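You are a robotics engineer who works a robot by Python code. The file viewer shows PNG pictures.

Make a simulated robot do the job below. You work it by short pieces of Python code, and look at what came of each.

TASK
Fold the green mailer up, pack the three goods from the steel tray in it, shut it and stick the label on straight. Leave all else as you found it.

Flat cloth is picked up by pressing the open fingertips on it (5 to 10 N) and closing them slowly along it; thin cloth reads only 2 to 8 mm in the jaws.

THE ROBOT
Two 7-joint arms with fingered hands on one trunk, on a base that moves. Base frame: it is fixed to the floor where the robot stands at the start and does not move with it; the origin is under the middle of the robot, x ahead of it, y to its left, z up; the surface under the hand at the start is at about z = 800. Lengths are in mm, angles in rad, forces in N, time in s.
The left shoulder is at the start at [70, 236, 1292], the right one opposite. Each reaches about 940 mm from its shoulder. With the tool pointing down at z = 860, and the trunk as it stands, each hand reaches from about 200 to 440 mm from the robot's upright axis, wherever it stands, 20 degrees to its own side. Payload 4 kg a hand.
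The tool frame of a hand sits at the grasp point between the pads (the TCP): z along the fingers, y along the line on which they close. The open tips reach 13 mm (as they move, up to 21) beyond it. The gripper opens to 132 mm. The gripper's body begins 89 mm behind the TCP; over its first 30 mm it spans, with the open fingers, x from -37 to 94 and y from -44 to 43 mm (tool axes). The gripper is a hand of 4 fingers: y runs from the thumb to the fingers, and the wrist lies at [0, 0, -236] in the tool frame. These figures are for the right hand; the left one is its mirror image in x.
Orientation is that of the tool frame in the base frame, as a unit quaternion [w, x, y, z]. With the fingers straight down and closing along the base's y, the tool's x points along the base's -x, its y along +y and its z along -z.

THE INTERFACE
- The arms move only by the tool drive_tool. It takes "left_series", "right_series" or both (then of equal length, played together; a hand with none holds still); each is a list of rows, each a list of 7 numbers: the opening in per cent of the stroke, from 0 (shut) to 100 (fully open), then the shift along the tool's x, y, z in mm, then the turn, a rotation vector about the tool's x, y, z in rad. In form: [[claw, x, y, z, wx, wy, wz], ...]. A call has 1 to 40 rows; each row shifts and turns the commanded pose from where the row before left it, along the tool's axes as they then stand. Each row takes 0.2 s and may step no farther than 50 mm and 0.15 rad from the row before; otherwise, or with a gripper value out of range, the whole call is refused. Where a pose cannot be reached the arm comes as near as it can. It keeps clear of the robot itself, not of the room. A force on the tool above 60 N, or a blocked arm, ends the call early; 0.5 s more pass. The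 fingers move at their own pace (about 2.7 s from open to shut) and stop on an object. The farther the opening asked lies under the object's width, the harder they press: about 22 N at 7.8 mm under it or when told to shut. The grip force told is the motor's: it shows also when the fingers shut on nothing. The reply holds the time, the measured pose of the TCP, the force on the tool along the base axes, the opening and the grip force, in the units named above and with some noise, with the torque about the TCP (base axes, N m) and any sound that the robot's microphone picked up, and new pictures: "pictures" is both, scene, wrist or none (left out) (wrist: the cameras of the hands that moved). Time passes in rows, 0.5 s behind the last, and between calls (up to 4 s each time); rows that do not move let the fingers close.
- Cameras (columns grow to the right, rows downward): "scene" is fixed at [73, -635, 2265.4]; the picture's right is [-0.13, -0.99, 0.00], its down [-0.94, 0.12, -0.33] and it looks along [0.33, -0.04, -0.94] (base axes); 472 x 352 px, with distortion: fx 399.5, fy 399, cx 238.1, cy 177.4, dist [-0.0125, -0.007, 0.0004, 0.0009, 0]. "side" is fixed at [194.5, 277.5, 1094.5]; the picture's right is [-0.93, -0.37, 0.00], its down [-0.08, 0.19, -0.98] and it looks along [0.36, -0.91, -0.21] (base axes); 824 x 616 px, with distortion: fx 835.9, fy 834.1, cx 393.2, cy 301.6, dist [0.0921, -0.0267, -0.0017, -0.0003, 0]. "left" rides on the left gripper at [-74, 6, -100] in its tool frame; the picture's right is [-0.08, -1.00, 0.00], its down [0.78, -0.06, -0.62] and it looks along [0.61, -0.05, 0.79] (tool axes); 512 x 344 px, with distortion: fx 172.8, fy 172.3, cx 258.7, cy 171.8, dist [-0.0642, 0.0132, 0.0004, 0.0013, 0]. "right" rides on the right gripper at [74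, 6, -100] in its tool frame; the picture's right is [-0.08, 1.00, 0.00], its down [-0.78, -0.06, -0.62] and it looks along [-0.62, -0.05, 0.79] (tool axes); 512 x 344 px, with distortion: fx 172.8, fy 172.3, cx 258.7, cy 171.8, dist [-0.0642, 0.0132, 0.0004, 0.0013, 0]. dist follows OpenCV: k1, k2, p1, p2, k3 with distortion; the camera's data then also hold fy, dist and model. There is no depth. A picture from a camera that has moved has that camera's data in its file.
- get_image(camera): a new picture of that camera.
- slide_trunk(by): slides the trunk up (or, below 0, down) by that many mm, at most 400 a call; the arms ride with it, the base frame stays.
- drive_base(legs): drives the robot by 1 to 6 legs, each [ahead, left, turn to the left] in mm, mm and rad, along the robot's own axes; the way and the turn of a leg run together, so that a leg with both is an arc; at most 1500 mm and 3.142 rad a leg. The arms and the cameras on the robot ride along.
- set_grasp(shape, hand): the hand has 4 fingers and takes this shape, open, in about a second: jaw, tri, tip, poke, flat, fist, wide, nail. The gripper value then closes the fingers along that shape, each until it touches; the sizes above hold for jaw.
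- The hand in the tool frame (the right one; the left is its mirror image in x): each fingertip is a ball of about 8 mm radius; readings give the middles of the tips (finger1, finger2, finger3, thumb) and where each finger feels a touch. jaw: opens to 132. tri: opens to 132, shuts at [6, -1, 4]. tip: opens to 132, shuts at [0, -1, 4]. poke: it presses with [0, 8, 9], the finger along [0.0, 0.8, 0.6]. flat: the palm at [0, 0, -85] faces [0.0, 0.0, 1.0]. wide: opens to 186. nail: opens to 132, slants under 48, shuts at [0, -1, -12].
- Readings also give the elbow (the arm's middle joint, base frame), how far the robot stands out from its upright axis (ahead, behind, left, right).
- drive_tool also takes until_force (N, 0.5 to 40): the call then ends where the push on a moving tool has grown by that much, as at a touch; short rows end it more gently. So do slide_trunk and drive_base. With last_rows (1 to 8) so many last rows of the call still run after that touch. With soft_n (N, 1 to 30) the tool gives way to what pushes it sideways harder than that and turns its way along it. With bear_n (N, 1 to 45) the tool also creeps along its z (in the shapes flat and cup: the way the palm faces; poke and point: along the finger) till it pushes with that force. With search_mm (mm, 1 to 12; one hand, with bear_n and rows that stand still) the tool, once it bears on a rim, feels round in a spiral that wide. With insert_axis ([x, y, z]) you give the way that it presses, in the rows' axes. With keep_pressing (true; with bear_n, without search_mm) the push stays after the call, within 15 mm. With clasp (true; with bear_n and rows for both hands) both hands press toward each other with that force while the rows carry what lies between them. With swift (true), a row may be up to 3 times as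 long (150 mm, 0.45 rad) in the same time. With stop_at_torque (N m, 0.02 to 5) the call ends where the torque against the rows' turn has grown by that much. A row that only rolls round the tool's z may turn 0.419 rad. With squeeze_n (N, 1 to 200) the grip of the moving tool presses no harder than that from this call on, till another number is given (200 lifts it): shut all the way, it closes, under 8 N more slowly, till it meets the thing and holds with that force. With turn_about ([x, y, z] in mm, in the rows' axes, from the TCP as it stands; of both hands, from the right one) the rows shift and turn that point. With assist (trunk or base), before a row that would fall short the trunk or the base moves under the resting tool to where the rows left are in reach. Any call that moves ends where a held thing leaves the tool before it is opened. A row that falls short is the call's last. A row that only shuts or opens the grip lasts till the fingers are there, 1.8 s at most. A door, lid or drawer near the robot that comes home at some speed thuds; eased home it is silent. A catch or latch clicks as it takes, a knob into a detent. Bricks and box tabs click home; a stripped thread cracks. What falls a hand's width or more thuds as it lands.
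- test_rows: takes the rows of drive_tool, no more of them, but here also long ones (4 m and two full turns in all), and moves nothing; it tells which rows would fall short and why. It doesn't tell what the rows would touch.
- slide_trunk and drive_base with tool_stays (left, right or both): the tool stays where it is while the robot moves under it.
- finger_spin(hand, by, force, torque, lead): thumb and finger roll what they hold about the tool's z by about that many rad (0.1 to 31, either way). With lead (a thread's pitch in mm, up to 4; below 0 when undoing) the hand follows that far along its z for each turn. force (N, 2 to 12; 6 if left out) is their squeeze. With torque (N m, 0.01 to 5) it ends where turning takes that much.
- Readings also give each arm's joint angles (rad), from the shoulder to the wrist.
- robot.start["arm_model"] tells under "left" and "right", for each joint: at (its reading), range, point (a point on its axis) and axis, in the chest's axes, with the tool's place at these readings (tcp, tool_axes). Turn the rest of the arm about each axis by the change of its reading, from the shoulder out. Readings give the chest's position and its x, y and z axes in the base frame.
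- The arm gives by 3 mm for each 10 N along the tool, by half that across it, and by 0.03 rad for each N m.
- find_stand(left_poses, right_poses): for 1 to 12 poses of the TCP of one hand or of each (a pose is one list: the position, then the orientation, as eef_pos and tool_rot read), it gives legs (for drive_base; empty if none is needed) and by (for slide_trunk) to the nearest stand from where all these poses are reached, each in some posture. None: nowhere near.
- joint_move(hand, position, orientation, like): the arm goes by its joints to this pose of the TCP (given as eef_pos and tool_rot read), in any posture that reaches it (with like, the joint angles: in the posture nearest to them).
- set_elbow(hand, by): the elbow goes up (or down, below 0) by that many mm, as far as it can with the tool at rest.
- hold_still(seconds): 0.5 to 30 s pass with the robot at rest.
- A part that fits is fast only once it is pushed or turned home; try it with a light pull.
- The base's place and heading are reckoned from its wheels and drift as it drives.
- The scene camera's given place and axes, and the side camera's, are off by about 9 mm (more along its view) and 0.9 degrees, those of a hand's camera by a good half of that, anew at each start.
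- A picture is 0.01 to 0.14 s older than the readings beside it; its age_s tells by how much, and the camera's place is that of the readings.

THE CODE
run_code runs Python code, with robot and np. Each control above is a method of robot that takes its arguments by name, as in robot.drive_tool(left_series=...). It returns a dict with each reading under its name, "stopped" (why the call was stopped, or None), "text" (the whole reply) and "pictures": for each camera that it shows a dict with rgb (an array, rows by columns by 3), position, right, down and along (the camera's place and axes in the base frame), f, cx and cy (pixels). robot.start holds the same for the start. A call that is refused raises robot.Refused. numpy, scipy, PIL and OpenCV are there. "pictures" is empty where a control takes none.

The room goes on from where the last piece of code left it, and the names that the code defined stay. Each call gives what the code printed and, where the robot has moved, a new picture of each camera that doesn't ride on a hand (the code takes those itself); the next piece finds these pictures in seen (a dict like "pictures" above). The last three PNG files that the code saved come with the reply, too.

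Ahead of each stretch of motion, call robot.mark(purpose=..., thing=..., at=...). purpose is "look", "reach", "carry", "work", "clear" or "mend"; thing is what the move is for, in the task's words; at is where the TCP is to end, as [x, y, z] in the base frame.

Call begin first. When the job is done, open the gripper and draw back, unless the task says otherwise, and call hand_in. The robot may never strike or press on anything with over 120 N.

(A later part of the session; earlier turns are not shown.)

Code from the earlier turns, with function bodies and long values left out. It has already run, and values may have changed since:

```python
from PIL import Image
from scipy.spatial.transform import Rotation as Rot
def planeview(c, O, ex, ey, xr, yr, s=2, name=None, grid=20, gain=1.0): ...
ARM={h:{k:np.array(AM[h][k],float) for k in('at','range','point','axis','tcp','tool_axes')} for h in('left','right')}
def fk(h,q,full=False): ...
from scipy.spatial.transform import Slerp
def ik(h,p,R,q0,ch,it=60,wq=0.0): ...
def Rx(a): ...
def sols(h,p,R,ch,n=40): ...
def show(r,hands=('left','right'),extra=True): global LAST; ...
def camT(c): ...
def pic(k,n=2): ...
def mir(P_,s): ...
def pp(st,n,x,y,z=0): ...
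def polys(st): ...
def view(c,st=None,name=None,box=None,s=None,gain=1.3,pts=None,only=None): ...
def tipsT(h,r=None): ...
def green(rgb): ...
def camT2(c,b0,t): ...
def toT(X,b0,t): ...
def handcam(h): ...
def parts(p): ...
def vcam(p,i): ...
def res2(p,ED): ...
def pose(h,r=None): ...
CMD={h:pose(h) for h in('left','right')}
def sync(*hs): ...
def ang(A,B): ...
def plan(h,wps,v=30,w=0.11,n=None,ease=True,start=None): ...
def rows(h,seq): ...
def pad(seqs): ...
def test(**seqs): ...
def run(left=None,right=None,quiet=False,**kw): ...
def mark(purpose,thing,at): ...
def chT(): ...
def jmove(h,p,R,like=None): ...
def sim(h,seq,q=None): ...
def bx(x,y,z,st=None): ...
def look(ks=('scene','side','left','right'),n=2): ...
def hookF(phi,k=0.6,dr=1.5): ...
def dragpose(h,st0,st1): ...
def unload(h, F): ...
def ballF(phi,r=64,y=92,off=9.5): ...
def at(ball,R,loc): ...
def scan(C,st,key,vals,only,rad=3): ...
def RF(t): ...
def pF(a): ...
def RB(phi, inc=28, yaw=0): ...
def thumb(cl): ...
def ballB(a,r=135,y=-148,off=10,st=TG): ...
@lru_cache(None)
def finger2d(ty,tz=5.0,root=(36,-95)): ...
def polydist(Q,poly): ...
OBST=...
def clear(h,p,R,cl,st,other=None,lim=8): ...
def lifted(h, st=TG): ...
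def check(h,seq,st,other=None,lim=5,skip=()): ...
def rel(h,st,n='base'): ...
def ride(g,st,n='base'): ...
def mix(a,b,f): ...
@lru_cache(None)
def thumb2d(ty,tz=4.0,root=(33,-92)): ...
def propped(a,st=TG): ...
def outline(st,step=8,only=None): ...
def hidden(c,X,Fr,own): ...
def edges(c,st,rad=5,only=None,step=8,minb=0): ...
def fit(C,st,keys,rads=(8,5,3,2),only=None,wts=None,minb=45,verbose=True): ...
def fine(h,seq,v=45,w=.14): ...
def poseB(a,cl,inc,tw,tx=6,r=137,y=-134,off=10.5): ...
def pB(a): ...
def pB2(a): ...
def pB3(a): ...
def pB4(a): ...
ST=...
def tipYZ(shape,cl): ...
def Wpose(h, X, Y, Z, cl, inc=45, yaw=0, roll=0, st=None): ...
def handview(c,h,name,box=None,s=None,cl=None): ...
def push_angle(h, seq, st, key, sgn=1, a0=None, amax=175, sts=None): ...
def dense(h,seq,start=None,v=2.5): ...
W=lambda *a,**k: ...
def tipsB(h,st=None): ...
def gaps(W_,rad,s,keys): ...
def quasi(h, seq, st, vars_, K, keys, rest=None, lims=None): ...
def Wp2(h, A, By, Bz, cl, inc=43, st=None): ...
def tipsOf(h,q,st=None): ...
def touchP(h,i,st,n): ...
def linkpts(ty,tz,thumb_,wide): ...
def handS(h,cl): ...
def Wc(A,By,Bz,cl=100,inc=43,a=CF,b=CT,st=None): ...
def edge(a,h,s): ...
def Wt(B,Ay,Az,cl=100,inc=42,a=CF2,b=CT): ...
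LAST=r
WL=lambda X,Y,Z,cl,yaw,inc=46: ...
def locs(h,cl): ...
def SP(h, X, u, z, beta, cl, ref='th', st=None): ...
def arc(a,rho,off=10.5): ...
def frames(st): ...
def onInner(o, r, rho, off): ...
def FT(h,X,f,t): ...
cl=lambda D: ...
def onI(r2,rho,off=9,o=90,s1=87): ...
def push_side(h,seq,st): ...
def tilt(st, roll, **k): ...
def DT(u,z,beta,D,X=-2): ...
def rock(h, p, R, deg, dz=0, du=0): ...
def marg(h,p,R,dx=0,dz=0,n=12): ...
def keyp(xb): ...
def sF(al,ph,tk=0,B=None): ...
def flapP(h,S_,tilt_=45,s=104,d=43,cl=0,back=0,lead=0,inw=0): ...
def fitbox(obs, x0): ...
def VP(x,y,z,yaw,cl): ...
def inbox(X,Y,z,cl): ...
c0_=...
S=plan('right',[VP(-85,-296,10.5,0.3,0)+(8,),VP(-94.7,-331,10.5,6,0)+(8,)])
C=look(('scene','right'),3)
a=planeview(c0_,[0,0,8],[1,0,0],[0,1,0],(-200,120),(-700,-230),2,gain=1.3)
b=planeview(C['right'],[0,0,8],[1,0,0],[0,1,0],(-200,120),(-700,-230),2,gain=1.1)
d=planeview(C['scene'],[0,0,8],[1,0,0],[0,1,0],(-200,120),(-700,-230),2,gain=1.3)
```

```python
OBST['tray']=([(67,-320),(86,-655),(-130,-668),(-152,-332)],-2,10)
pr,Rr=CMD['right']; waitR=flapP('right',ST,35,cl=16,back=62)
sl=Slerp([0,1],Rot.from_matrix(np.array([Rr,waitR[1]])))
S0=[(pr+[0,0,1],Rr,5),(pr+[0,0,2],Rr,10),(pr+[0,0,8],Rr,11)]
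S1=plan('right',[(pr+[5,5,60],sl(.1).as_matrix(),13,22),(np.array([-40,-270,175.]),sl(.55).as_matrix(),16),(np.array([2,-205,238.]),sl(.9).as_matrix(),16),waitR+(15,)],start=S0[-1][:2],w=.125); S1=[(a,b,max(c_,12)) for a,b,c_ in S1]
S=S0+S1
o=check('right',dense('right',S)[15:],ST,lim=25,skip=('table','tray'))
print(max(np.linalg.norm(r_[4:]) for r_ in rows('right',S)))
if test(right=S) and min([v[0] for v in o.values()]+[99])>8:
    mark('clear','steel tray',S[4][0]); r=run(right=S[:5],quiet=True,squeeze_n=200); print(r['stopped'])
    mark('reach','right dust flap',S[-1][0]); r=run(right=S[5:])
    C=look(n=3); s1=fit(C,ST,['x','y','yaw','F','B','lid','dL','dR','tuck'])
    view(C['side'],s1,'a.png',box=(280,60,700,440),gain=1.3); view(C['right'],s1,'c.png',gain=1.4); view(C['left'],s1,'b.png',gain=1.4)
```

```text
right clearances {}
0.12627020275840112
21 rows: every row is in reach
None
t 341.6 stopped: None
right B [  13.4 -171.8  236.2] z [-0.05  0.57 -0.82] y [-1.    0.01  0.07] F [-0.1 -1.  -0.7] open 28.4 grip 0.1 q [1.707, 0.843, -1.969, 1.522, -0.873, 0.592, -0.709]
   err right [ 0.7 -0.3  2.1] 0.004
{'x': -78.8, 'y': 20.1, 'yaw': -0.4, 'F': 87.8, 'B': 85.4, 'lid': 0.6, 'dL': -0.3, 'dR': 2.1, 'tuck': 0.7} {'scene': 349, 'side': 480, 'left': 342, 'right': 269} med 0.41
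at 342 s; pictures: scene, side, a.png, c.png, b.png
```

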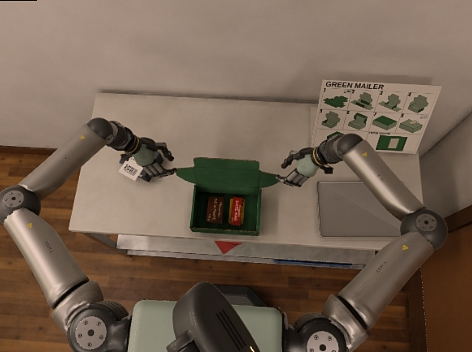

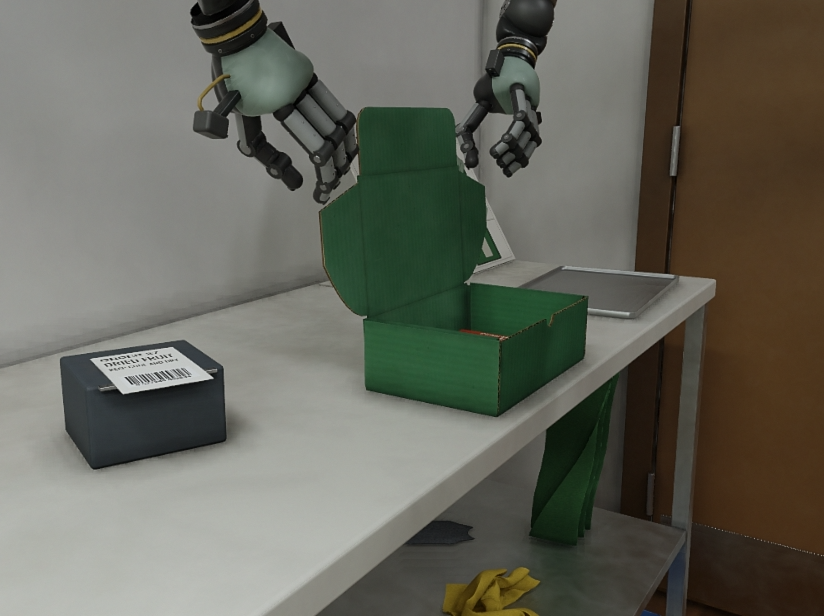

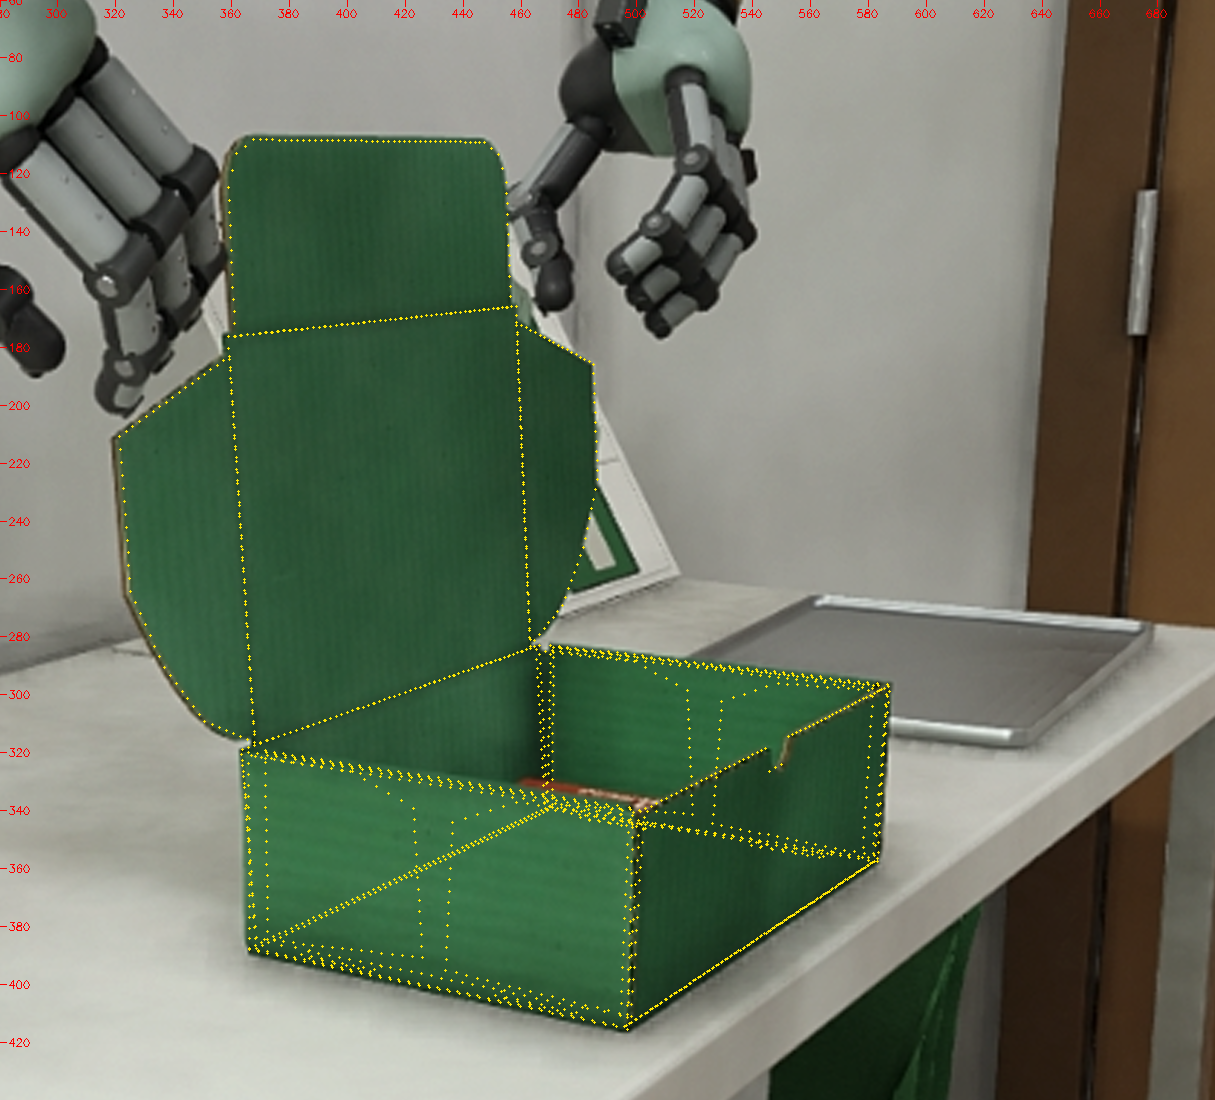

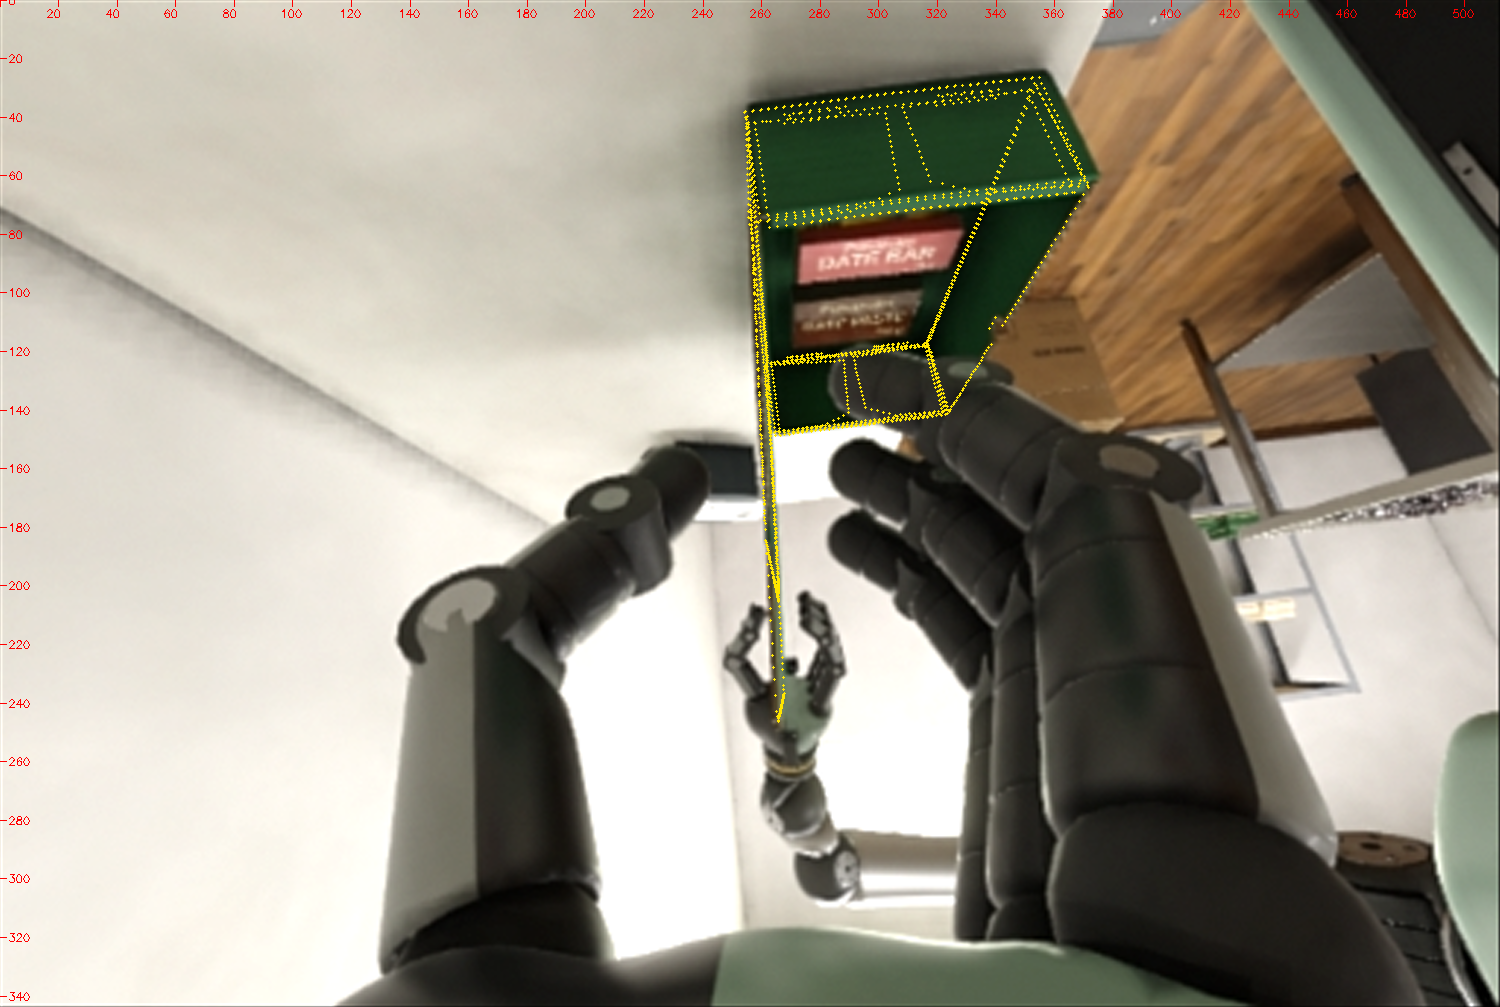

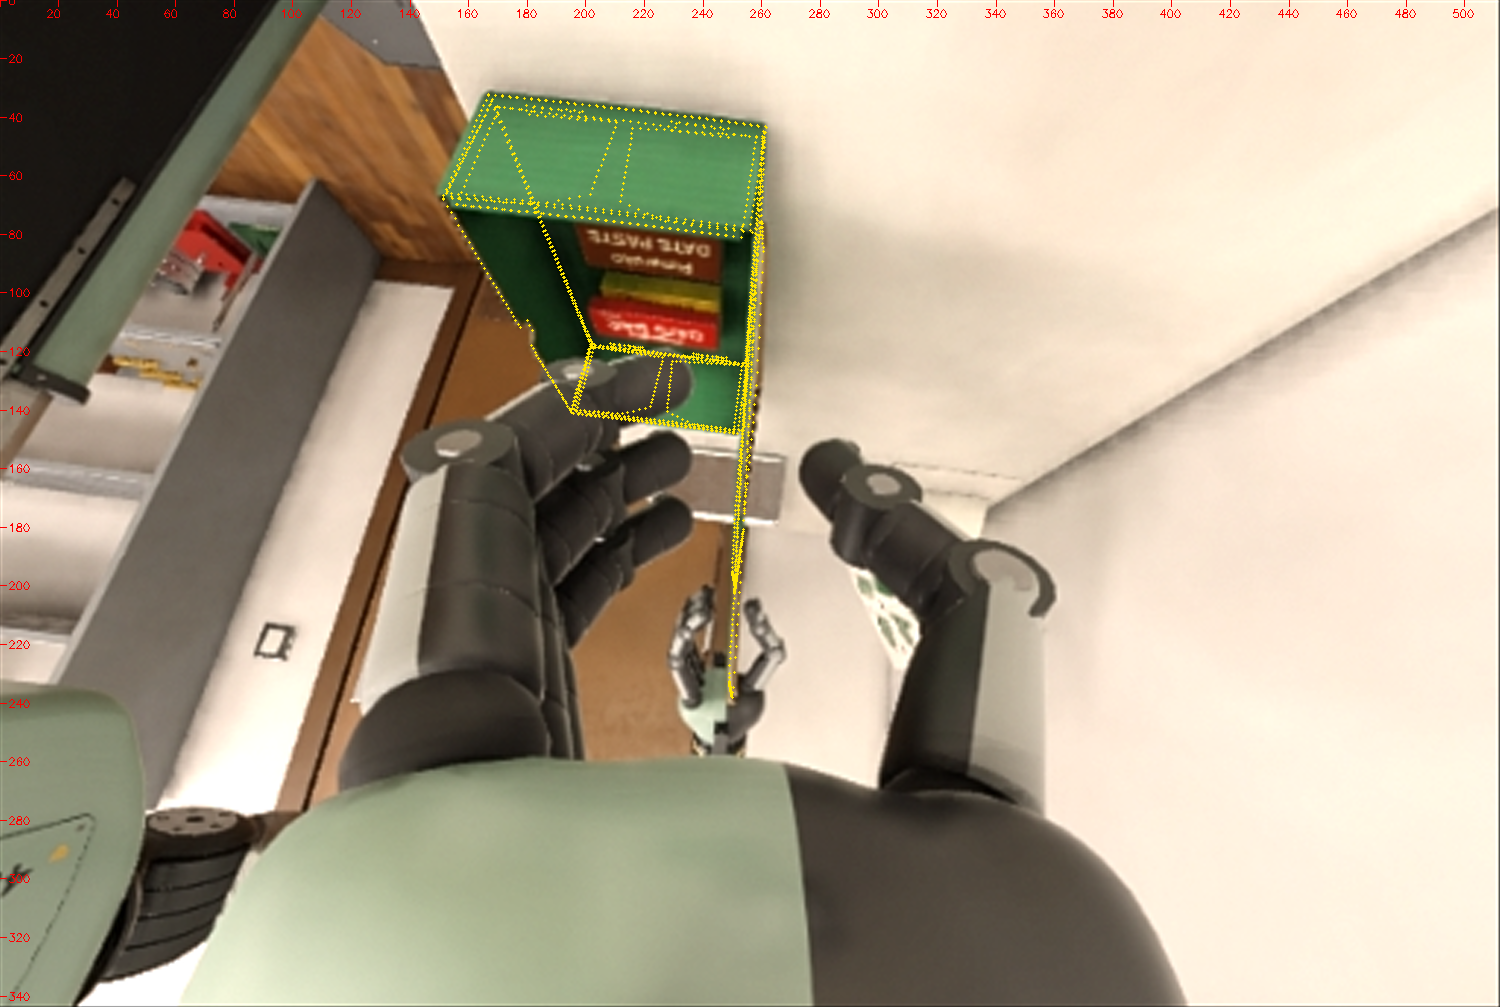

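```python
ST.update(x=-78.8,y=20.3,yaw=-.4,F=88,B=85.6,lid=.4,dL=0,dR=1,tuck=.5)
SS={}
for hh in('left','right'):
    q=flapP(hh,ST,35,cl=12)
    if hh=='right': q=(q[0]+[0,0,-1.5],q[1],q[2])
    SS[hh]=plan(hh,[q],n=6); SS[hh]+=[(q[0],q[1],c_) for c_ in(6,0,0,0,0)]
    check(hh,dense(hh,SS[hh][:6]),ST,lim=12)
mark('reach','dust flaps',SS['right'][-1][0]); r=run(**SS)
for hh,k in(('left','dL'),('right','dR')): print([touchP(hh,i,ST,k) for i in range(4) if LAST[hh+'_touch'][i] is not None])
C=look(('side','left','right')); view(C['side'],ST,'a.png',box=(280,60,700,440),gain=1.3,only=('dL','dR','lid')); view(C['right'],None,'c.png',gain=1.4)
```

```text
left clearances {'thtip-dL': (9.0, 26), 'f1tip-dL': (11.2, 29), 'f2tip-dL': (11.2, 29), 'f3tip-dL': (11.2, 29), 'thd-dL': (11.7, 26)}
right clearances {'thtip-dR': (9.3, 26), 'f1tip-dR': (11.1, 26), 'f2tip-dR': (11.1, 26), 'f3tip-dR': (11.1, 27)}
t 345.5 stopped: None
left B [ 12.9 176.1 181.3] z [-0.06 -0.57 -0.81] y [-1.    0.01  0.07] F [-0.5 -0.   0.2] open 0.1 grip 21.9 q [1.576, 0.747, -1.934, 1.433, -0.833, 0.552, -0.756]
right B [   9.7 -134.6  182.1] z [-0.05  0.57 -0.82] y [-1.    0.02  0.07] F [ 0.3  0.2 -0.1] open 0.0 grip 22.2 q [1.583, 0.771, -1.948, 1.503, -0.784, 0.501, -0.67]
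  > left_touch: [[-22.1, 0.9, 5.2], [0.2, 1.5, 5.0], [23.1, 1.7, 5.3], [0.2, -2.0, 3.1]]
  > right_touch: [[23.1, 0.5, 5.6], [-0.4, -0.5, 5.1], [-22.5, 1.4, 3.6], [-0.7, -3.3, 3.1]]
   err left [-0.3  0.6 -2. ] 0.005
   err right [-0.6  1.4  0.2] 0.006
[array([244.3, 171.5,   1. ]), array([257.3, 153.4,   1.7]), array([270.2, 134.5,   2. ]), array([258.8, 154.5,  -1.8])]
[array([ 244.1, -170.1,    1. ]), array([ 258. , -151.1,    0. ]), array([ 271.9, -133.9,    2. ]), array([ 259.8, -152. ,   -2.8])]
at 346 s; pictures: scene, side, a.png, c.png
```

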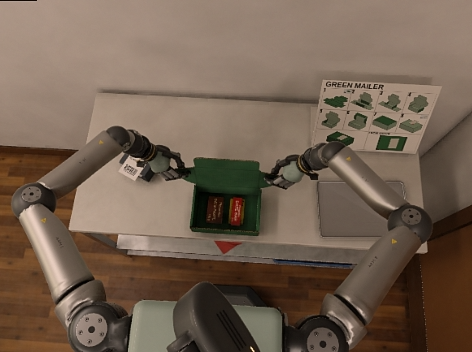

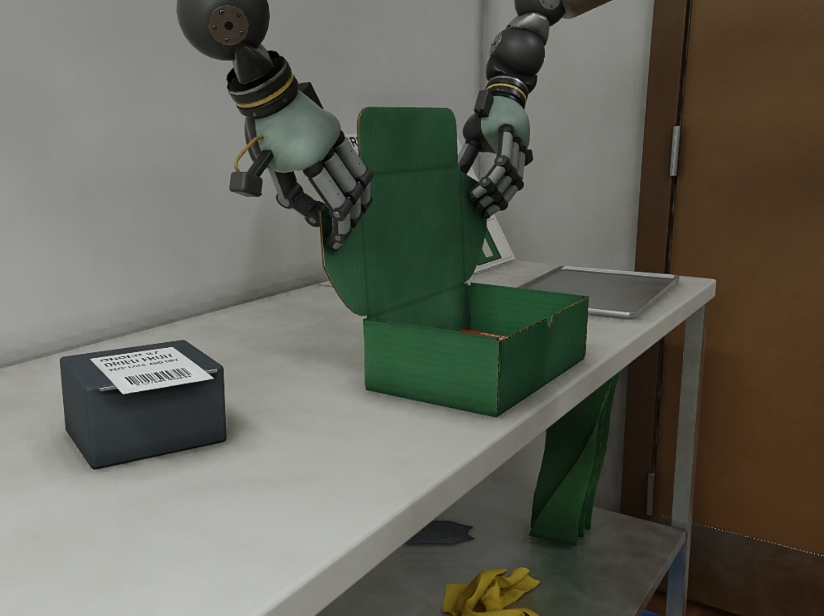

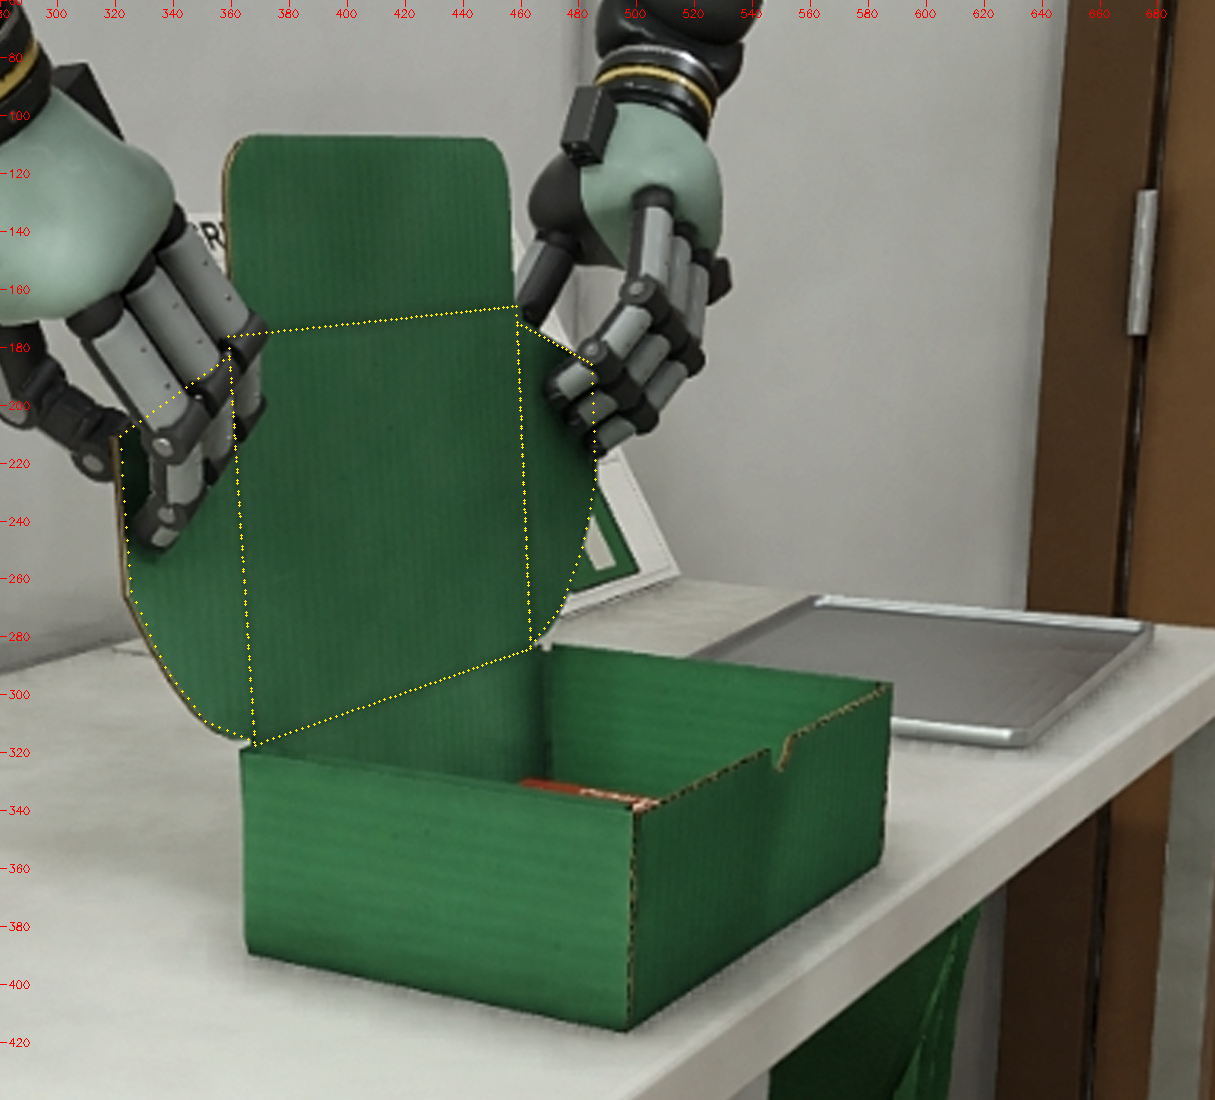

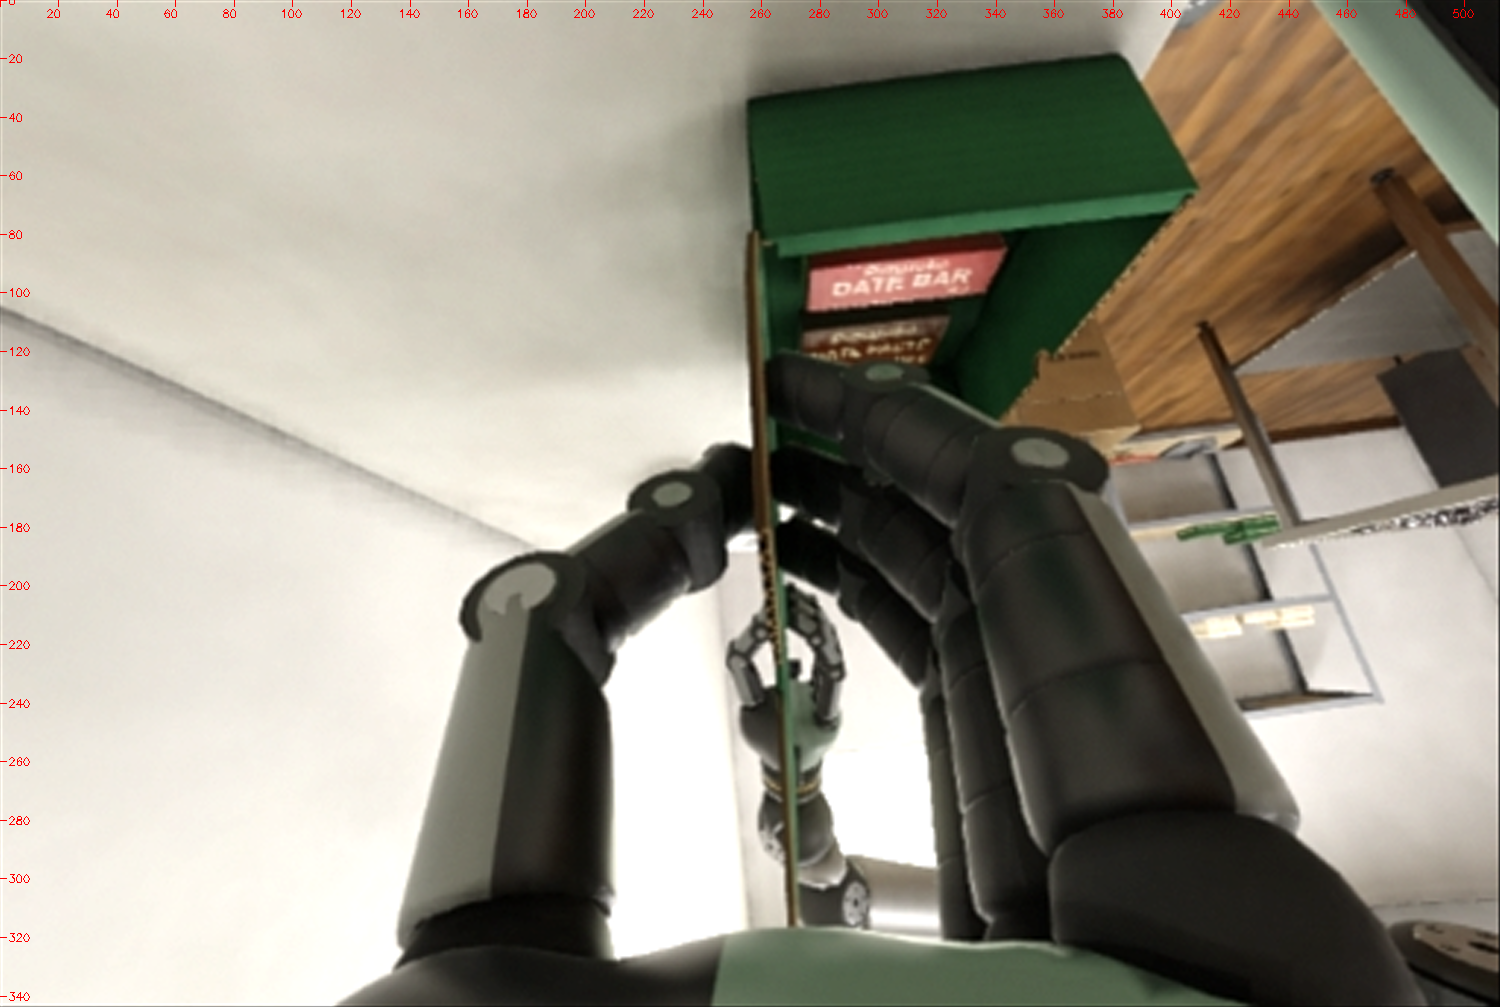

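```python
def stA(al,ph=None):
    s=dict(ST,dL=al,dR=al)
    if ph is not None:   # ph: the lid's lean forward from upright
        B=float(np.interp(ph,[-4,10],[ST['B'],90])); s.update(B=B,lid=ph+90-B)
    return s
def both(sts,leads,inws,dz=-1.5):
    out={}
    for hh in('left','right'):
        out[hh]=[]
        for s,l,i in zip(sts,leads,inws):
            q=flapP(hh,s,35,lead=l,inw=i); out[hh].append((q[0]+[0,0,dz-(1.5 if hh=='right' else 0)],q[1],0))
    return out
AL=[1,3,7,12,18,25,32,39,46, 53,60,67,74,81,87,91]
LD=[4,9,12,13,13,13,12,12,11, 11,10,10,9,8,7,6]
IW=[0,.3,1,1.5,1.5,1.5,1,1,.5, .5,0,0,0,0,0,0]
PH=[-2,1,5,10,15,20,25,30,35,40,44,47]
sts=[stA(a) for a in AL]+[stA(92,p_) for p_ in PH]
FS=both(sts,LD+[6]*len(PH),IW+[0]*len(PH))
for hh in FS: check(hh,FS[hh],sts,lim=12,skip=('-dL','-dR'),other=FS['left' if hh=='right' else 'right']); print(max(np.linalg.norm(r_[4:]) for r_ in rows(hh,FS[hh])))
if test(**FS):
    mark('work','dust flaps',FS['right'][8][0]); r=run(left=FS['left'][:9],right=FS['right'][:9])
    C=look(); s1=fit(C,stA(46),['x','y','yaw','B','lid','dL','dR'])
    view(C['side'],s1,'a.png',box=(280,60,700,440),gain=1.3,only=('dL','dR','lid','F')); view(C['right'],s1,'c.png',gain=1.4,only=('dL','dR','lid'))
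```

```text
left clearances {'f3tip-lid': (12.0, 3)}
0.12217304763960336
right clearances {'f3tip-lid': (11.9, 3)}
0.12217304763960339
28 rows: left hand would fall short: row 21, 22, 23, 24, 25, 26, 27, 28 (row 21: the arm would meet the other arm; short by 10.0 mm and 0.087 rad; another posture of the arm reaches the last pose; with assist the robot looks for a place from which the rows are in reach) | right hand would fall short: row 22, 23, 24, 25, 26, 27, 28 (row 22: joint 3, 5 at its end (1 is at the shoulder); short by 5.0 mm and 0.035 rad; another posture of the arm reaches the last pose; with assist the robot looks for a place from which the rows are in reach)
at 346 s; pictures: scene, side
```

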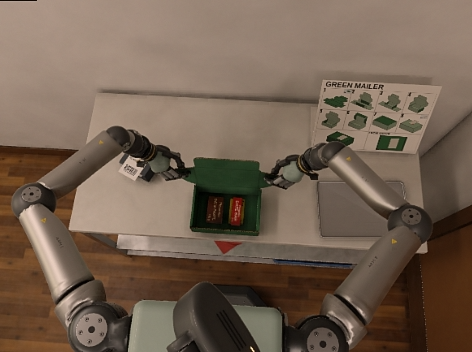

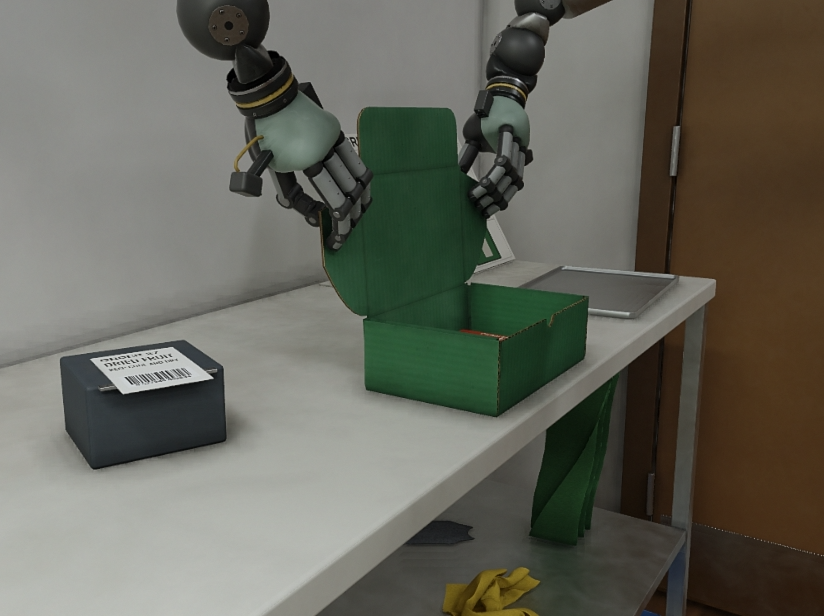

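```python
np.set_printoptions(suppress=True,linewidth=200)
def manifold(h,p,R,ch,n=60):
    o=sols(h,p,R,ch,n); out=[]
    for m,q in o:
        P_,Rt,pts,axs=fk(h,q,True); W_=ch[0]+pts@ch[1].T; out.append(np.r_[m,q,W_[3],W_[4]])
    out=np.array(out); return out[np.argsort(out[:,10])] if len(out) else out
for i in(8,15,20,23,27):
    M=manifold('right',*FS['right'][i][:2],chT()); print('row',i+1,'n',len(M)); 
    k=-1e9
    for m in M:
        if abs(m[10]-k)>25 or m is M[-1]: print('   ',m[:8].round(2),m[8:].round(0)); k=m[10]
print(sim('right',FS['right']).round(2)[::3])
```

```text
row 9 n 53
    [ 0.24  0.14 -0.13 -0.15  2.04  0.84 -1.76 -2.77] [-418. -171.  221. -174. -141.  359.]
    [ 0.03  0.57  0.65 -0.55  1.98 -1.44 -0.72  0.12] [-318. -417.  330. -114. -253.  435.]
    [ 0.15  0.67  0.75 -0.73  1.99 -1.31 -0.65  0.16] [-309. -441.  362. -117. -249.  439.]
    [ 0.27  0.81  0.83 -0.94  2.01 -1.19 -0.59  0.21] [-298. -459.  397. -119. -246.  442.]
    [ 0.42  1.02  0.9  -1.23  2.02 -1.04 -0.53  0.28] [-284. -473.  442. -122. -242.  446.]
    [ 0.48  1.25  0.92 -1.52  2.03 -0.91 -0.47  0.34] [-270. -477.  484. -124. -239.  448.]
    [ 0.47  1.49  0.9  -1.83  2.05 -0.77 -0.42  0.41] [-256. -472.  530. -126. -235.  450.]
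    [ 0.46  1.62  0.87 -2.01  2.05 -0.68 -0.4   0.45] [-247. -466.  557. -127. -233.  451.]
    [ 0.2   1.87  0.74 -2.36  2.06 -0.47 -0.35  0.56] [-228. -436.  617. -130. -229.  453.]
    [ 0.02 -1.13  2.54  0.56  2.07 -0.29 -0.33  0.65] [-215. -401.  659. -131. -227.  454.]
row 16 n 54
    [ 0.21  0.17 -0.02 -0.24  2.04 -0.97 -1.79 -0.29] [-409. -205.  220. -172. -143.  361.]
    [ 0.26  0.38  0.4  -0.88  2.07  0.5  -1.75 -1.02] [-353. -333.  260. -207. -105.  341.]
    [ 0.15  0.73  0.48 -1.36  2.01  1.29 -1.86 -1.39] [-274. -352.  322. -207.  -79.  329.]
    [ 0.02  1.49  0.44 -1.78  1.99 -1.45 -0.71  1.7 ] [-169. -339.  524. -140.  -65.  463.]
    [ 0.12  1.6   0.41 -1.92  2.   -1.34 -0.65  1.74] [-164. -330.  555. -144.  -64.  464.]
    [ 0.26  1.74  0.35 -2.1   2.02 -1.2  -0.58  1.79] [-160. -309.  597. -150.  -61.  464.]
    [ 0.33  1.85  0.27 -2.24  2.03 -1.08 -0.53  1.84] [-161. -286.  631. -154.  -60.  464.]
row 21 n 56
    [ 0.04 -0.04  0.06 -0.83  2.13  1.43 -0.9  -2.17] [-490. -219.  209. -316.  -23.  312.]
    [ 0.03 -0.34 -0.37 -0.48  2.17  0.96 -0.72 -2.38] [-577.  -82.  248. -314.  -21.  330.]
    [ 0.06  0.44  0.47 -0.91  2.14 -1.4  -1.7   0.96] [-340. -356.  276. -210. -120.  359.]
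    [ 0.35  0.56  0.57 -1.09  2.16 -1.1  -1.65  0.83] [-319. -385.  306. -218. -127.  356.]
    [ 0.33  0.68  0.65 -1.28  2.18 -0.78 -1.61  0.68] [-302. -405.  334. -227. -134.  351.]
    [ 0.31  0.83  0.7  -1.52  2.2  -0.36 -1.59  0.46] [-281. -419.  367. -239. -141.  340.]
    [ 0.31  0.98  0.7  -1.76  2.21  0.02 -1.59  0.25] [-261. -419.  393. -249. -145.  329.]
    [ 0.32  1.16  0.62 -2.08  2.19  0.6  -1.6  -0.06] [-226. -398.  426. -264. -144.  309.]
    [ 0.1   1.36  0.37 -2.46  2.14  1.36 -1.69 -0.43] [-176. -327.  465. -276. -134.  285.]
    [ 0.05  1.76 -0.16 -2.48  2.14 -1.42 -0.89  2.69] [-157. -145.  596. -265.  -12.  372.]
row 24 n 54
    [ 0.28 -0.16  0.27 -0.97  2.07  1.19 -0.53 -1.68] [-534. -290.  218. -383.  -52.  238.]
    [ 0.04 -0.62 -0.36 -0.35  2.12  0.39 -0.32 -2.  ] [-660.  -90.  279. -382.  -48.  257.]
    [ 0.02  0.71  0.5  -1.51  2.04 -1.45 -1.97  1.54] [-284. -359.  317. -250.  -80.  297.]
    [ 0.12  0.93  0.51 -1.78  2.08 -1.11 -1.88  1.44] [-243. -362.  362. -255.  -87.  300.]
    [ 0.18  1.12  0.48 -2.03  2.11 -0.76 -1.83  1.3 ] [-212. -354.  405. -261.  -97.  300.]
    [ 0.2   1.25  0.43 -2.22  2.12 -0.45 -1.8   1.17] [-190. -340.  437. -265. -106.  298.]
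    [ 0.15  1.37  0.34 -2.41  2.13 -0.1  -1.79  1.01] [-172. -315.  467. -269. -116.  293.]
row 28 n 45
    [ 0.23 -0.14  0.34 -1.13  1.79  1.23 -0.11 -1.32] [-530. -311.  222. -421.  -61.  150.]
    [ 0.32 -0.58 -0.08 -0.45  1.88  0.47  0.17 -1.65] [-661. -180.  253. -418.  -62.  171.]
    [ 0.07 -0.67 -0.33 -0.22  1.89  0.12  0.21 -1.82] [-675. -105.  282. -417.  -66.  173.]
[[ 1.56  0.8  -1.93  1.53 -0.76  0.45 -0.61  0.    0.  ]
 [ 1.51  0.91 -1.85  1.76 -0.71  0.12 -0.25  0.    0.  ]
 [ 1.48  0.95 -1.83  1.96 -0.71 -0.21  0.11  0.01  0.  ]
 [ 1.48  0.86 -1.81  2.07 -0.84 -0.53  0.59  0.03  0.  ]
 [ 1.49  0.64 -1.8   2.07 -1.17 -0.71  1.23  0.02  0.  ]
 [ 1.5   0.44 -1.8   1.99 -1.43 -0.7   1.71  0.    0.  ]
 [ 1.59  0.3  -2.05  2.09 -1.45 -0.86  2.06  0.    0.  ]
 [ 1.81 -0.38 -2.55  2.16 -1.45 -0.77  2.98 22.88  0.06]
 [ 1.79 -0.38 -2.55  2.1  -1.45 -0.78  2.98 50.34  0.29]
 [ 1.76 -0.38 -2.55  2.04 -1.45 -0.8   2.98 79.24  0.47]]
at 346 s; pictures: none, as the robot has not moved
```

```python
def track(h,seq,chs,q0=None,steps=6):
    q=np.array(LAST[h+'_joint angles']) if q0 is None else q0.copy(); lo,hi=ARM[h]['range'].T; out=[]
    for (p,R,c_),ch in zip(seq,chs):
        for k in range(steps):
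            P_,Rt,pts,axs=fk(h,q,True); J=np.r_[np.cross(axs,P_-pts).T/300,axs.T]; n=np.linalg.svd(J)[2][-1]
            g=1/(q-lo+.02)**2-1/(hi-q+.02)**2; st_=np.clip((g@n)*.02,-.04,.04)
            q,ep,er=ik(h,p,R,q+n*st_,ch,it=20)
        W_=ch[0]+fk(h,q,True)[2]@ch[1].T
        out.append(np.r_[q,ep,er,np.minimum(q-lo,hi-q).min(),W_[3],W_[4]])
    return np.array(out)
cp0,cR0=chT()
def variant(leadE,tiltE=35):
    sts=[stA(a) for a in AL]+[stA(92,p_) for p_ in PH]
    ld=LD[:10]+list(np.interp(np.arange(18),[0,5,12],[10,0,leadE])); tl=[35]*16+list(np.linspace(35,tiltE,12))
    return [flapP('right',s,t_,lead=l) for s,l,t_ in zip(sts,ld,tl)],sts
for leadE,tiltE in((0,35),(-20,35),(-20,15)):
  V,_=variant(leadE,tiltE)
  for dx,dz in((0,0),(0,90),(0,-150),(-120,0),(-120,-120),(-200,-60)):
    chs=[(cp0+np.array([dx,0,dz])*(i>=13),cR0) for i in range(len(V))]
    T_=track('right',V,chs); bad=np.where((T_[:,7]>1)|(T_[:,8]>.01))[0]
    print(leadE,tiltE,dx,dz,'first bad',bad[:1]+1,'margin',T_[:,9].min().round(2),'end',T_[-1,:7].round(2),T_[-1,10:].round(0))
```

```text
0 35 0 0 first bad [22] margin 0.02 end [ 1.81 -0.38 -2.55  2.12 -1.45 -0.83  2.98] [-184.  -72.  607. -294.   15.  362.]
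0 35 0 90 first bad [] margin 0.02 end [ 0.99  0.08 -2.53  1.54 -0.73 -1.99  1.75] [-219. -227.  435. -302.  -71.  215.]
0 35 0 -150 first bad [23] margin 0.02 end [ 2.13 -0.38 -2.55  2.37 -1.45 -0.86  2.98] [-215.  -72.  553. -299.  -26.  288.]
0 35 -120 0 first bad [] margin 0.06 end [ 1.29  0.13 -2.44  1.65 -0.91 -1.77  1.82] [-288. -242.  439. -318.  -65.  222.]
0 35 -120 -120 first bad [25] margin 0.02 end [ 2.05 -0.38 -2.55  2.14 -1.45 -0.81  2.98] [-324.  -72.  560. -379.   12.  296.]
0 35 -200 -60 first bad [] margin 0.04 end [ 1.06  0.38 -2.21  1.52  1.41 -1.07 -0.65] [-414. -324.  318. -389. -133.  112.]
-20 35 0 0 first bad [27] margin 0.02 end [ 1.26  0.17 -2.55  1.94 -0.9  -1.99  1.55] [-174. -260.  429. -287.  -99.  227.]
-20 35 0 90 first bad [] margin 0.09 end [ 0.15  0.52 -1.55  1.51  1.24 -0.16 -1.19] [-447. -366.  334. -416. -149.  156.]
-20 35 0 -150 first bad [22] margin 0.02 end [ 2.2  -0.38 -2.55  2.49 -1.45 -0.99  2.98] [-226.  -72.  572. -318.  -48.  306.]
-20 35 -120 0 first bad [] margin 0.35 end [ 0.44  0.6  -1.54  1.67  1.08 -0.43 -1.17] [-484. -391.  283. -411. -160.  140.]
-20 35 -120 -120 first bad [] margin 0.09 end [ 0.85  0.69 -1.9   2.02  1.33 -0.75 -1.29] [-405. -418.  241. -399. -165.  117.]
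-20 35 -200 -60 first bad [] margin 0.37 end [ 0.7   0.63 -1.6   1.67  0.93 -0.6  -1.01] [-502. -398.  268. -403. -171.  134.]
-20 15 0 0 first bad [] margin 0.13 end [ 1.27  0.38 -2.27  2.11 -1.02 -1.71  1.35] [-183. -323.  440. -270.  -98.  294.]
-20 15 0 90 first bad [] margin 0.08 end [ 0.47  0.56 -1.88  1.76  1.33 -0.78 -1.23] [-362. -380.  367. -385. -142.  217.]
-20 15 0 -150 first bad [23] margin 0.02 end [ 2.11 -0.38 -2.55  2.49 -1.45 -0.94  2.98] [-212.  -72.  547. -328.  -48.  291.]
-20 15 -120 0 first bad [] margin 0.37 end [ 0.9   0.64 -1.93  1.86  0.92 -1.06 -0.86] [-390. -404.  364. -364. -166.  215.]
-20 15 -120 -120 first bad [] margin 0.32 end [ 1.54  0.67 -2.13  2.18 -0.26 -1.32  0.39] [-325. -413.  413. -307. -165.  281.]
-20 15 -200 -60 first bad [] margin 0.37 end [ 1.13  0.68 -1.83  1.84  0.25 -1.08 -0.32] [-436. -414.  368. -345. -177.  245.]
at 346 s; pictures: none, as the robot has not moved
```

```python
def both2(sts,leads,inws,tls,dz=-1.5):
    out={}
    for hh in('left','right'):
        out[hh]=[]
        for s,l,i,t_ in zip(sts,leads,inws,tls):
            q=flapP(hh,s,t_,lead=l,inw=i); out[hh].append((q[0]+[0,0,dz-(1.5 if hh=='right' else 0)],q[1],0))
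    return out
AL=[0,1,3,6,11,17,24,31,38,45,52,59,66,73,80,86,90]
PH=[-2,1,5,10,15,20,25,30,35,40,44,48,51]
sts=[stA(a) for a in AL]+[stA(92,p_) for p_ in PH]; N=len(sts)
for tE,lE in((12,0),(12,-12),(12,-22),(20,-22),(4,-12)):
    LD=list(np.interp(np.arange(N),[0,3,6,10,16,24],[1,11,13,11,3,lE])); IW=list(np.interp(np.arange(N),[0,4,7,11],[0,1.5,1.5,0])); TL=list(np.interp(np.arange(N),[-1,5],[35,tE]))
    FS=both2(sts,LD,IW,TL); print(tE,lE,end=' '); test(**FS)
    check('left',FS['left'],sts,lim=10,skip=('tip-dL','d-dL'))
```

```text
12 0 30 rows: left hand would fall short: row 27, 28, 29 (row 27: the arm would meet the other arm; short by 8.0 mm and 0.07 rad; another posture of the arm reaches the last pose; with assist the robot looks for a place from which the rows are in reach) | right hand would fall short: row 27, 28, 29, 30 (row 27: joint 3, 5 at its end (1 is at the shoulder); short by 6.0 mm and 0.052 rad; another posture of the arm reaches the last pose; with assist the robot looks for a place from which the rows are in reach)
left clearances {'f3tip-lid': (8.7, 6), 'f3d-lid': (8.8, 6)}
12 -12 30 rows: right hand would fall short: row 27, 28, 29, 30 (row 27: joint 3, 5 at its end (1 is at the shoulder); short by 5.0 mm and 0.035 rad; another posture of the arm reaches the last pose; with assist the robot looks for a place from which the rows are in reach)
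left clearances {'f1tip-sL': (5.4, 29), 'f1tip-iL': (5.4, 29), 'f1d-sL': (8.2, 29), 'f1d-iL': (8.2, 29), 'f3tip-lid': (8.7, 6), 'f3d-lid': (8.8, 6)}
12 -22 30 rows: every row is in reach
left clearances {'f1tip-sL': (2.0, 29), 'f1tip-iL': (2.0, 29), 'f1d-sL': (4.0, 29), 'f1d-iL': (4.0, 29), 'f1m-dL': (6.6, 24), 'f1tip-eFL': (7.3, 29), 'f1tip-oL': (7.5, 29), 'f1m-F': (7.8, 29), 'f3tip-lid': (8.7, 6), 'f3d-lid': (8.8, 6), 'f1d-eFL': (9.1, 29), 'f1d-oL': (9.9, 29)}
20 -22 30 rows: every row is in reach
left clearances {'f1tip-sL': (1.5, 29), 'f1tip-iL': (1.5, 29), 'f1d-sL': (3.2, 29), 'f1d-iL': (3.2, 29), 'f1m-F': (3.2, 29), 'f1tip-eFL': (6.8, 29), 'f1m-dL': (7.1, 24), 'f1tip-oL': (7.3, 29), 'f1d-eFL': (8.3, 29), 'f3tip-lid': (9.4, 6), 'f1d-oL': (9.4, 29)}
4 -12 30 rows: right hand would fall short: row 29, 30 (row 29: joint 3, 5 at its end (1 is at the shoulder); short by 7.0 mm and 0.07 rad; another posture of the arm reaches the last pose; with assist the robot looks for a place from which the rows are in reach)
left clearances {'box-tuck': (-4.5, 22), 'f1tip-sL': (6.3, 29), 'f1tip-iL': (6.3, 29), 'f3d-lid': (8.0, 6), 'f3tip-lid': (8.4, 6), 'f3m-lid': (8.5, 16), 'palm-tuck': (8.5, 17), 'f1d-sL': (9.3, 29), 'f1d-iL': (9.3, 29), 'f3m-dL': (9.9, 6), 'f3m-tuck': (10.0, 17)}
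at 346 s; pictures: scene, side
```

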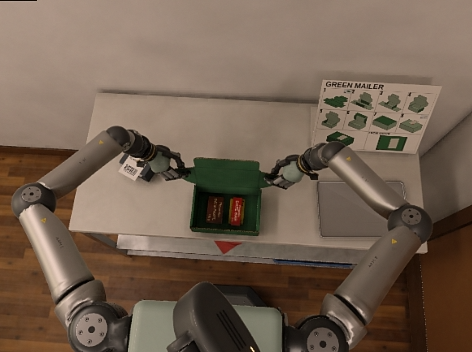

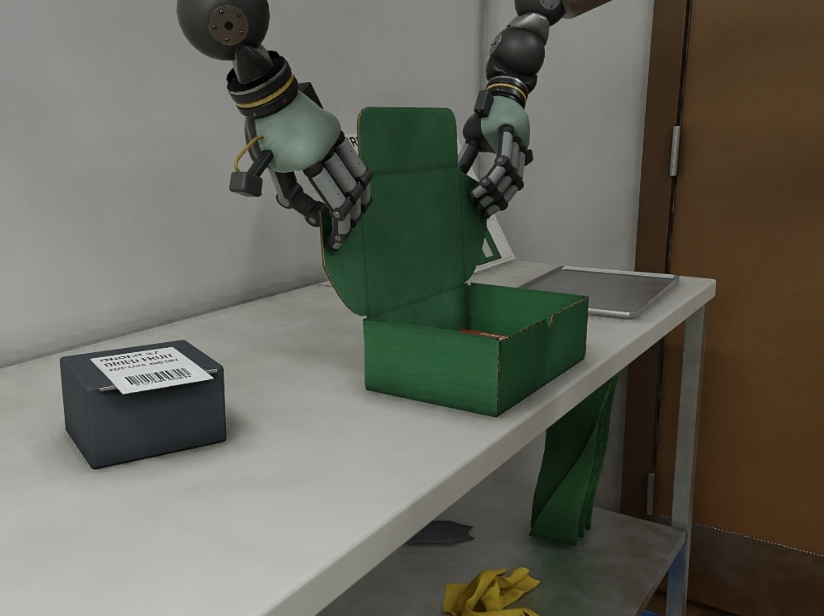

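```python
def lean(q,deg):
    p,R,c_=q; m=np.array([0,-1,4.]); R2=R@Rx(-deg)     # wrist toward the thumb's side
    return (p+R@m-R2@m,R2,c_)
def variant2(tE,oE,phE=51):
    PH=[-2,1,5,10,15,20,25,30,35,40,44,48,51]; PH=[p_ for p_ in PH if p_<=phE]
    sts=[stA(a) for a in AL]+[stA(92,p_) for p_ in PH]; N=len(sts); n=np.arange(N)
    LD=list(np.interp(n,[0,3,6,10,16,24],[1,11,13,11,6,3])); IW=list(np.interp(n,[0,4,7,11],[0,1.5,1.5,0])); TL=list(np.interp(n,[-1,5],[35,tE])); OU=np.interp(n,[9,22],[0,oE])
    FS=both2(sts,LD,IW,TL)
    return {hh:[lean(q,o_) for q,o_ in zip(FS[hh],OU)] for hh in FS},sts
for tE,oE in((35,22),(35,30),(25,22),(25,28),(15,15),(15,22)):
    FS,sts=variant2(tE,oE); print(tE,oE,'wrist Y',(FS['left'][-1][0]-236*FS['left'][-1][1][:,2]).round(0),end=' '); test(**FS)
    check('left',FS['left'],sts,lim=9,skip=('tip-dL',))
```

```text
35 22 wrist Y [-334.  209.  117.] 30 rows: every row is in reach
left clearances {'f3d-dL': (-1.3, 6), 'thd-dL': (0.3, 5), 'f1m-F': (1.0, 29), 'f2d-dL': (1.1, 24), 'f1d-dL': (2.1, 24), 'f2m-dL': (6.6, 24), 'f3m-dL': (6.9, 22), 'f1p-F': (7.3, 29), 'thm-dL': (8.9, 6)}
35 30 wrist Y [-321.  239.  114.] 30 rows: every row is in reach
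left clearances {'f3d-dL': (-1.3, 6), 'f2d-dL': (0.0, 24), 'thd-dL': (0.3, 5), 'f1m-F': (0.5, 29), 'f1d-dL': (1.0, 24), 'f2m-dL': (2.7, 24), 'f3m-dL': (4.3, 22), 'f1m-dL': (7.3, 23), 'f1p-F': (8.2, 29), 'thm-dL': (8.9, 6)}
25 22 wrist Y [-328.  211.  155.] 30 rows: every row is in reach
left clearances {'f3d-dL': (-1.9, 6), 'thd-dL': (0.4, 6), 'f2d-dL': (1.1, 22), 'f1d-dL': (2.2, 24), 'f3m-dL': (5.6, 22), 'f2m-dL': (6.4, 24), 'f1m-dL': (8.9, 24)}
25 28 wrist Y [-319.  235.  151.] 30 rows: every row is in reach
left clearances {'f3d-dL': (-1.9, 6), 'f2d-dL': (0.3, 22), 'thd-dL': (0.4, 6), 'f1d-dL': (1.3, 26), 'f3m-dL': (3.2, 22), 'f2m-dL': (3.6, 24), 'f1m-dL': (6.4, 24), 'f1m-F': (8.8, 29)}
15 15 wrist Y [-322.  187.  197.] 30 rows: every row is in reach
left clearances {'f3d-dL': (-2.3, 6), 'thd-dL': (0.6, 3), 'f2d-dL': (1.8, 22), 'f1d-dL': (3.0, 24), 'f3m-dL': (8.1, 22), 'f3tip-lid': (8.9, 6)}
15 22 wrist Y [-315.  215.  192.] 30 rows: every row is in reach
left clearances {'f3d-dL': (-2.3, 6), 'thd-dL': (0.6, 3), 'f2d-dL': (1.0, 22), 'f1d-dL': (2.2, 24), 'f3m-dL': (4.7, 22), 'f2m-dL': (6.2, 23), 'f1m-dL': (7.8, 24), 'f3tip-lid': (8.9, 6)}
at 346 s; pictures: scene, side
```

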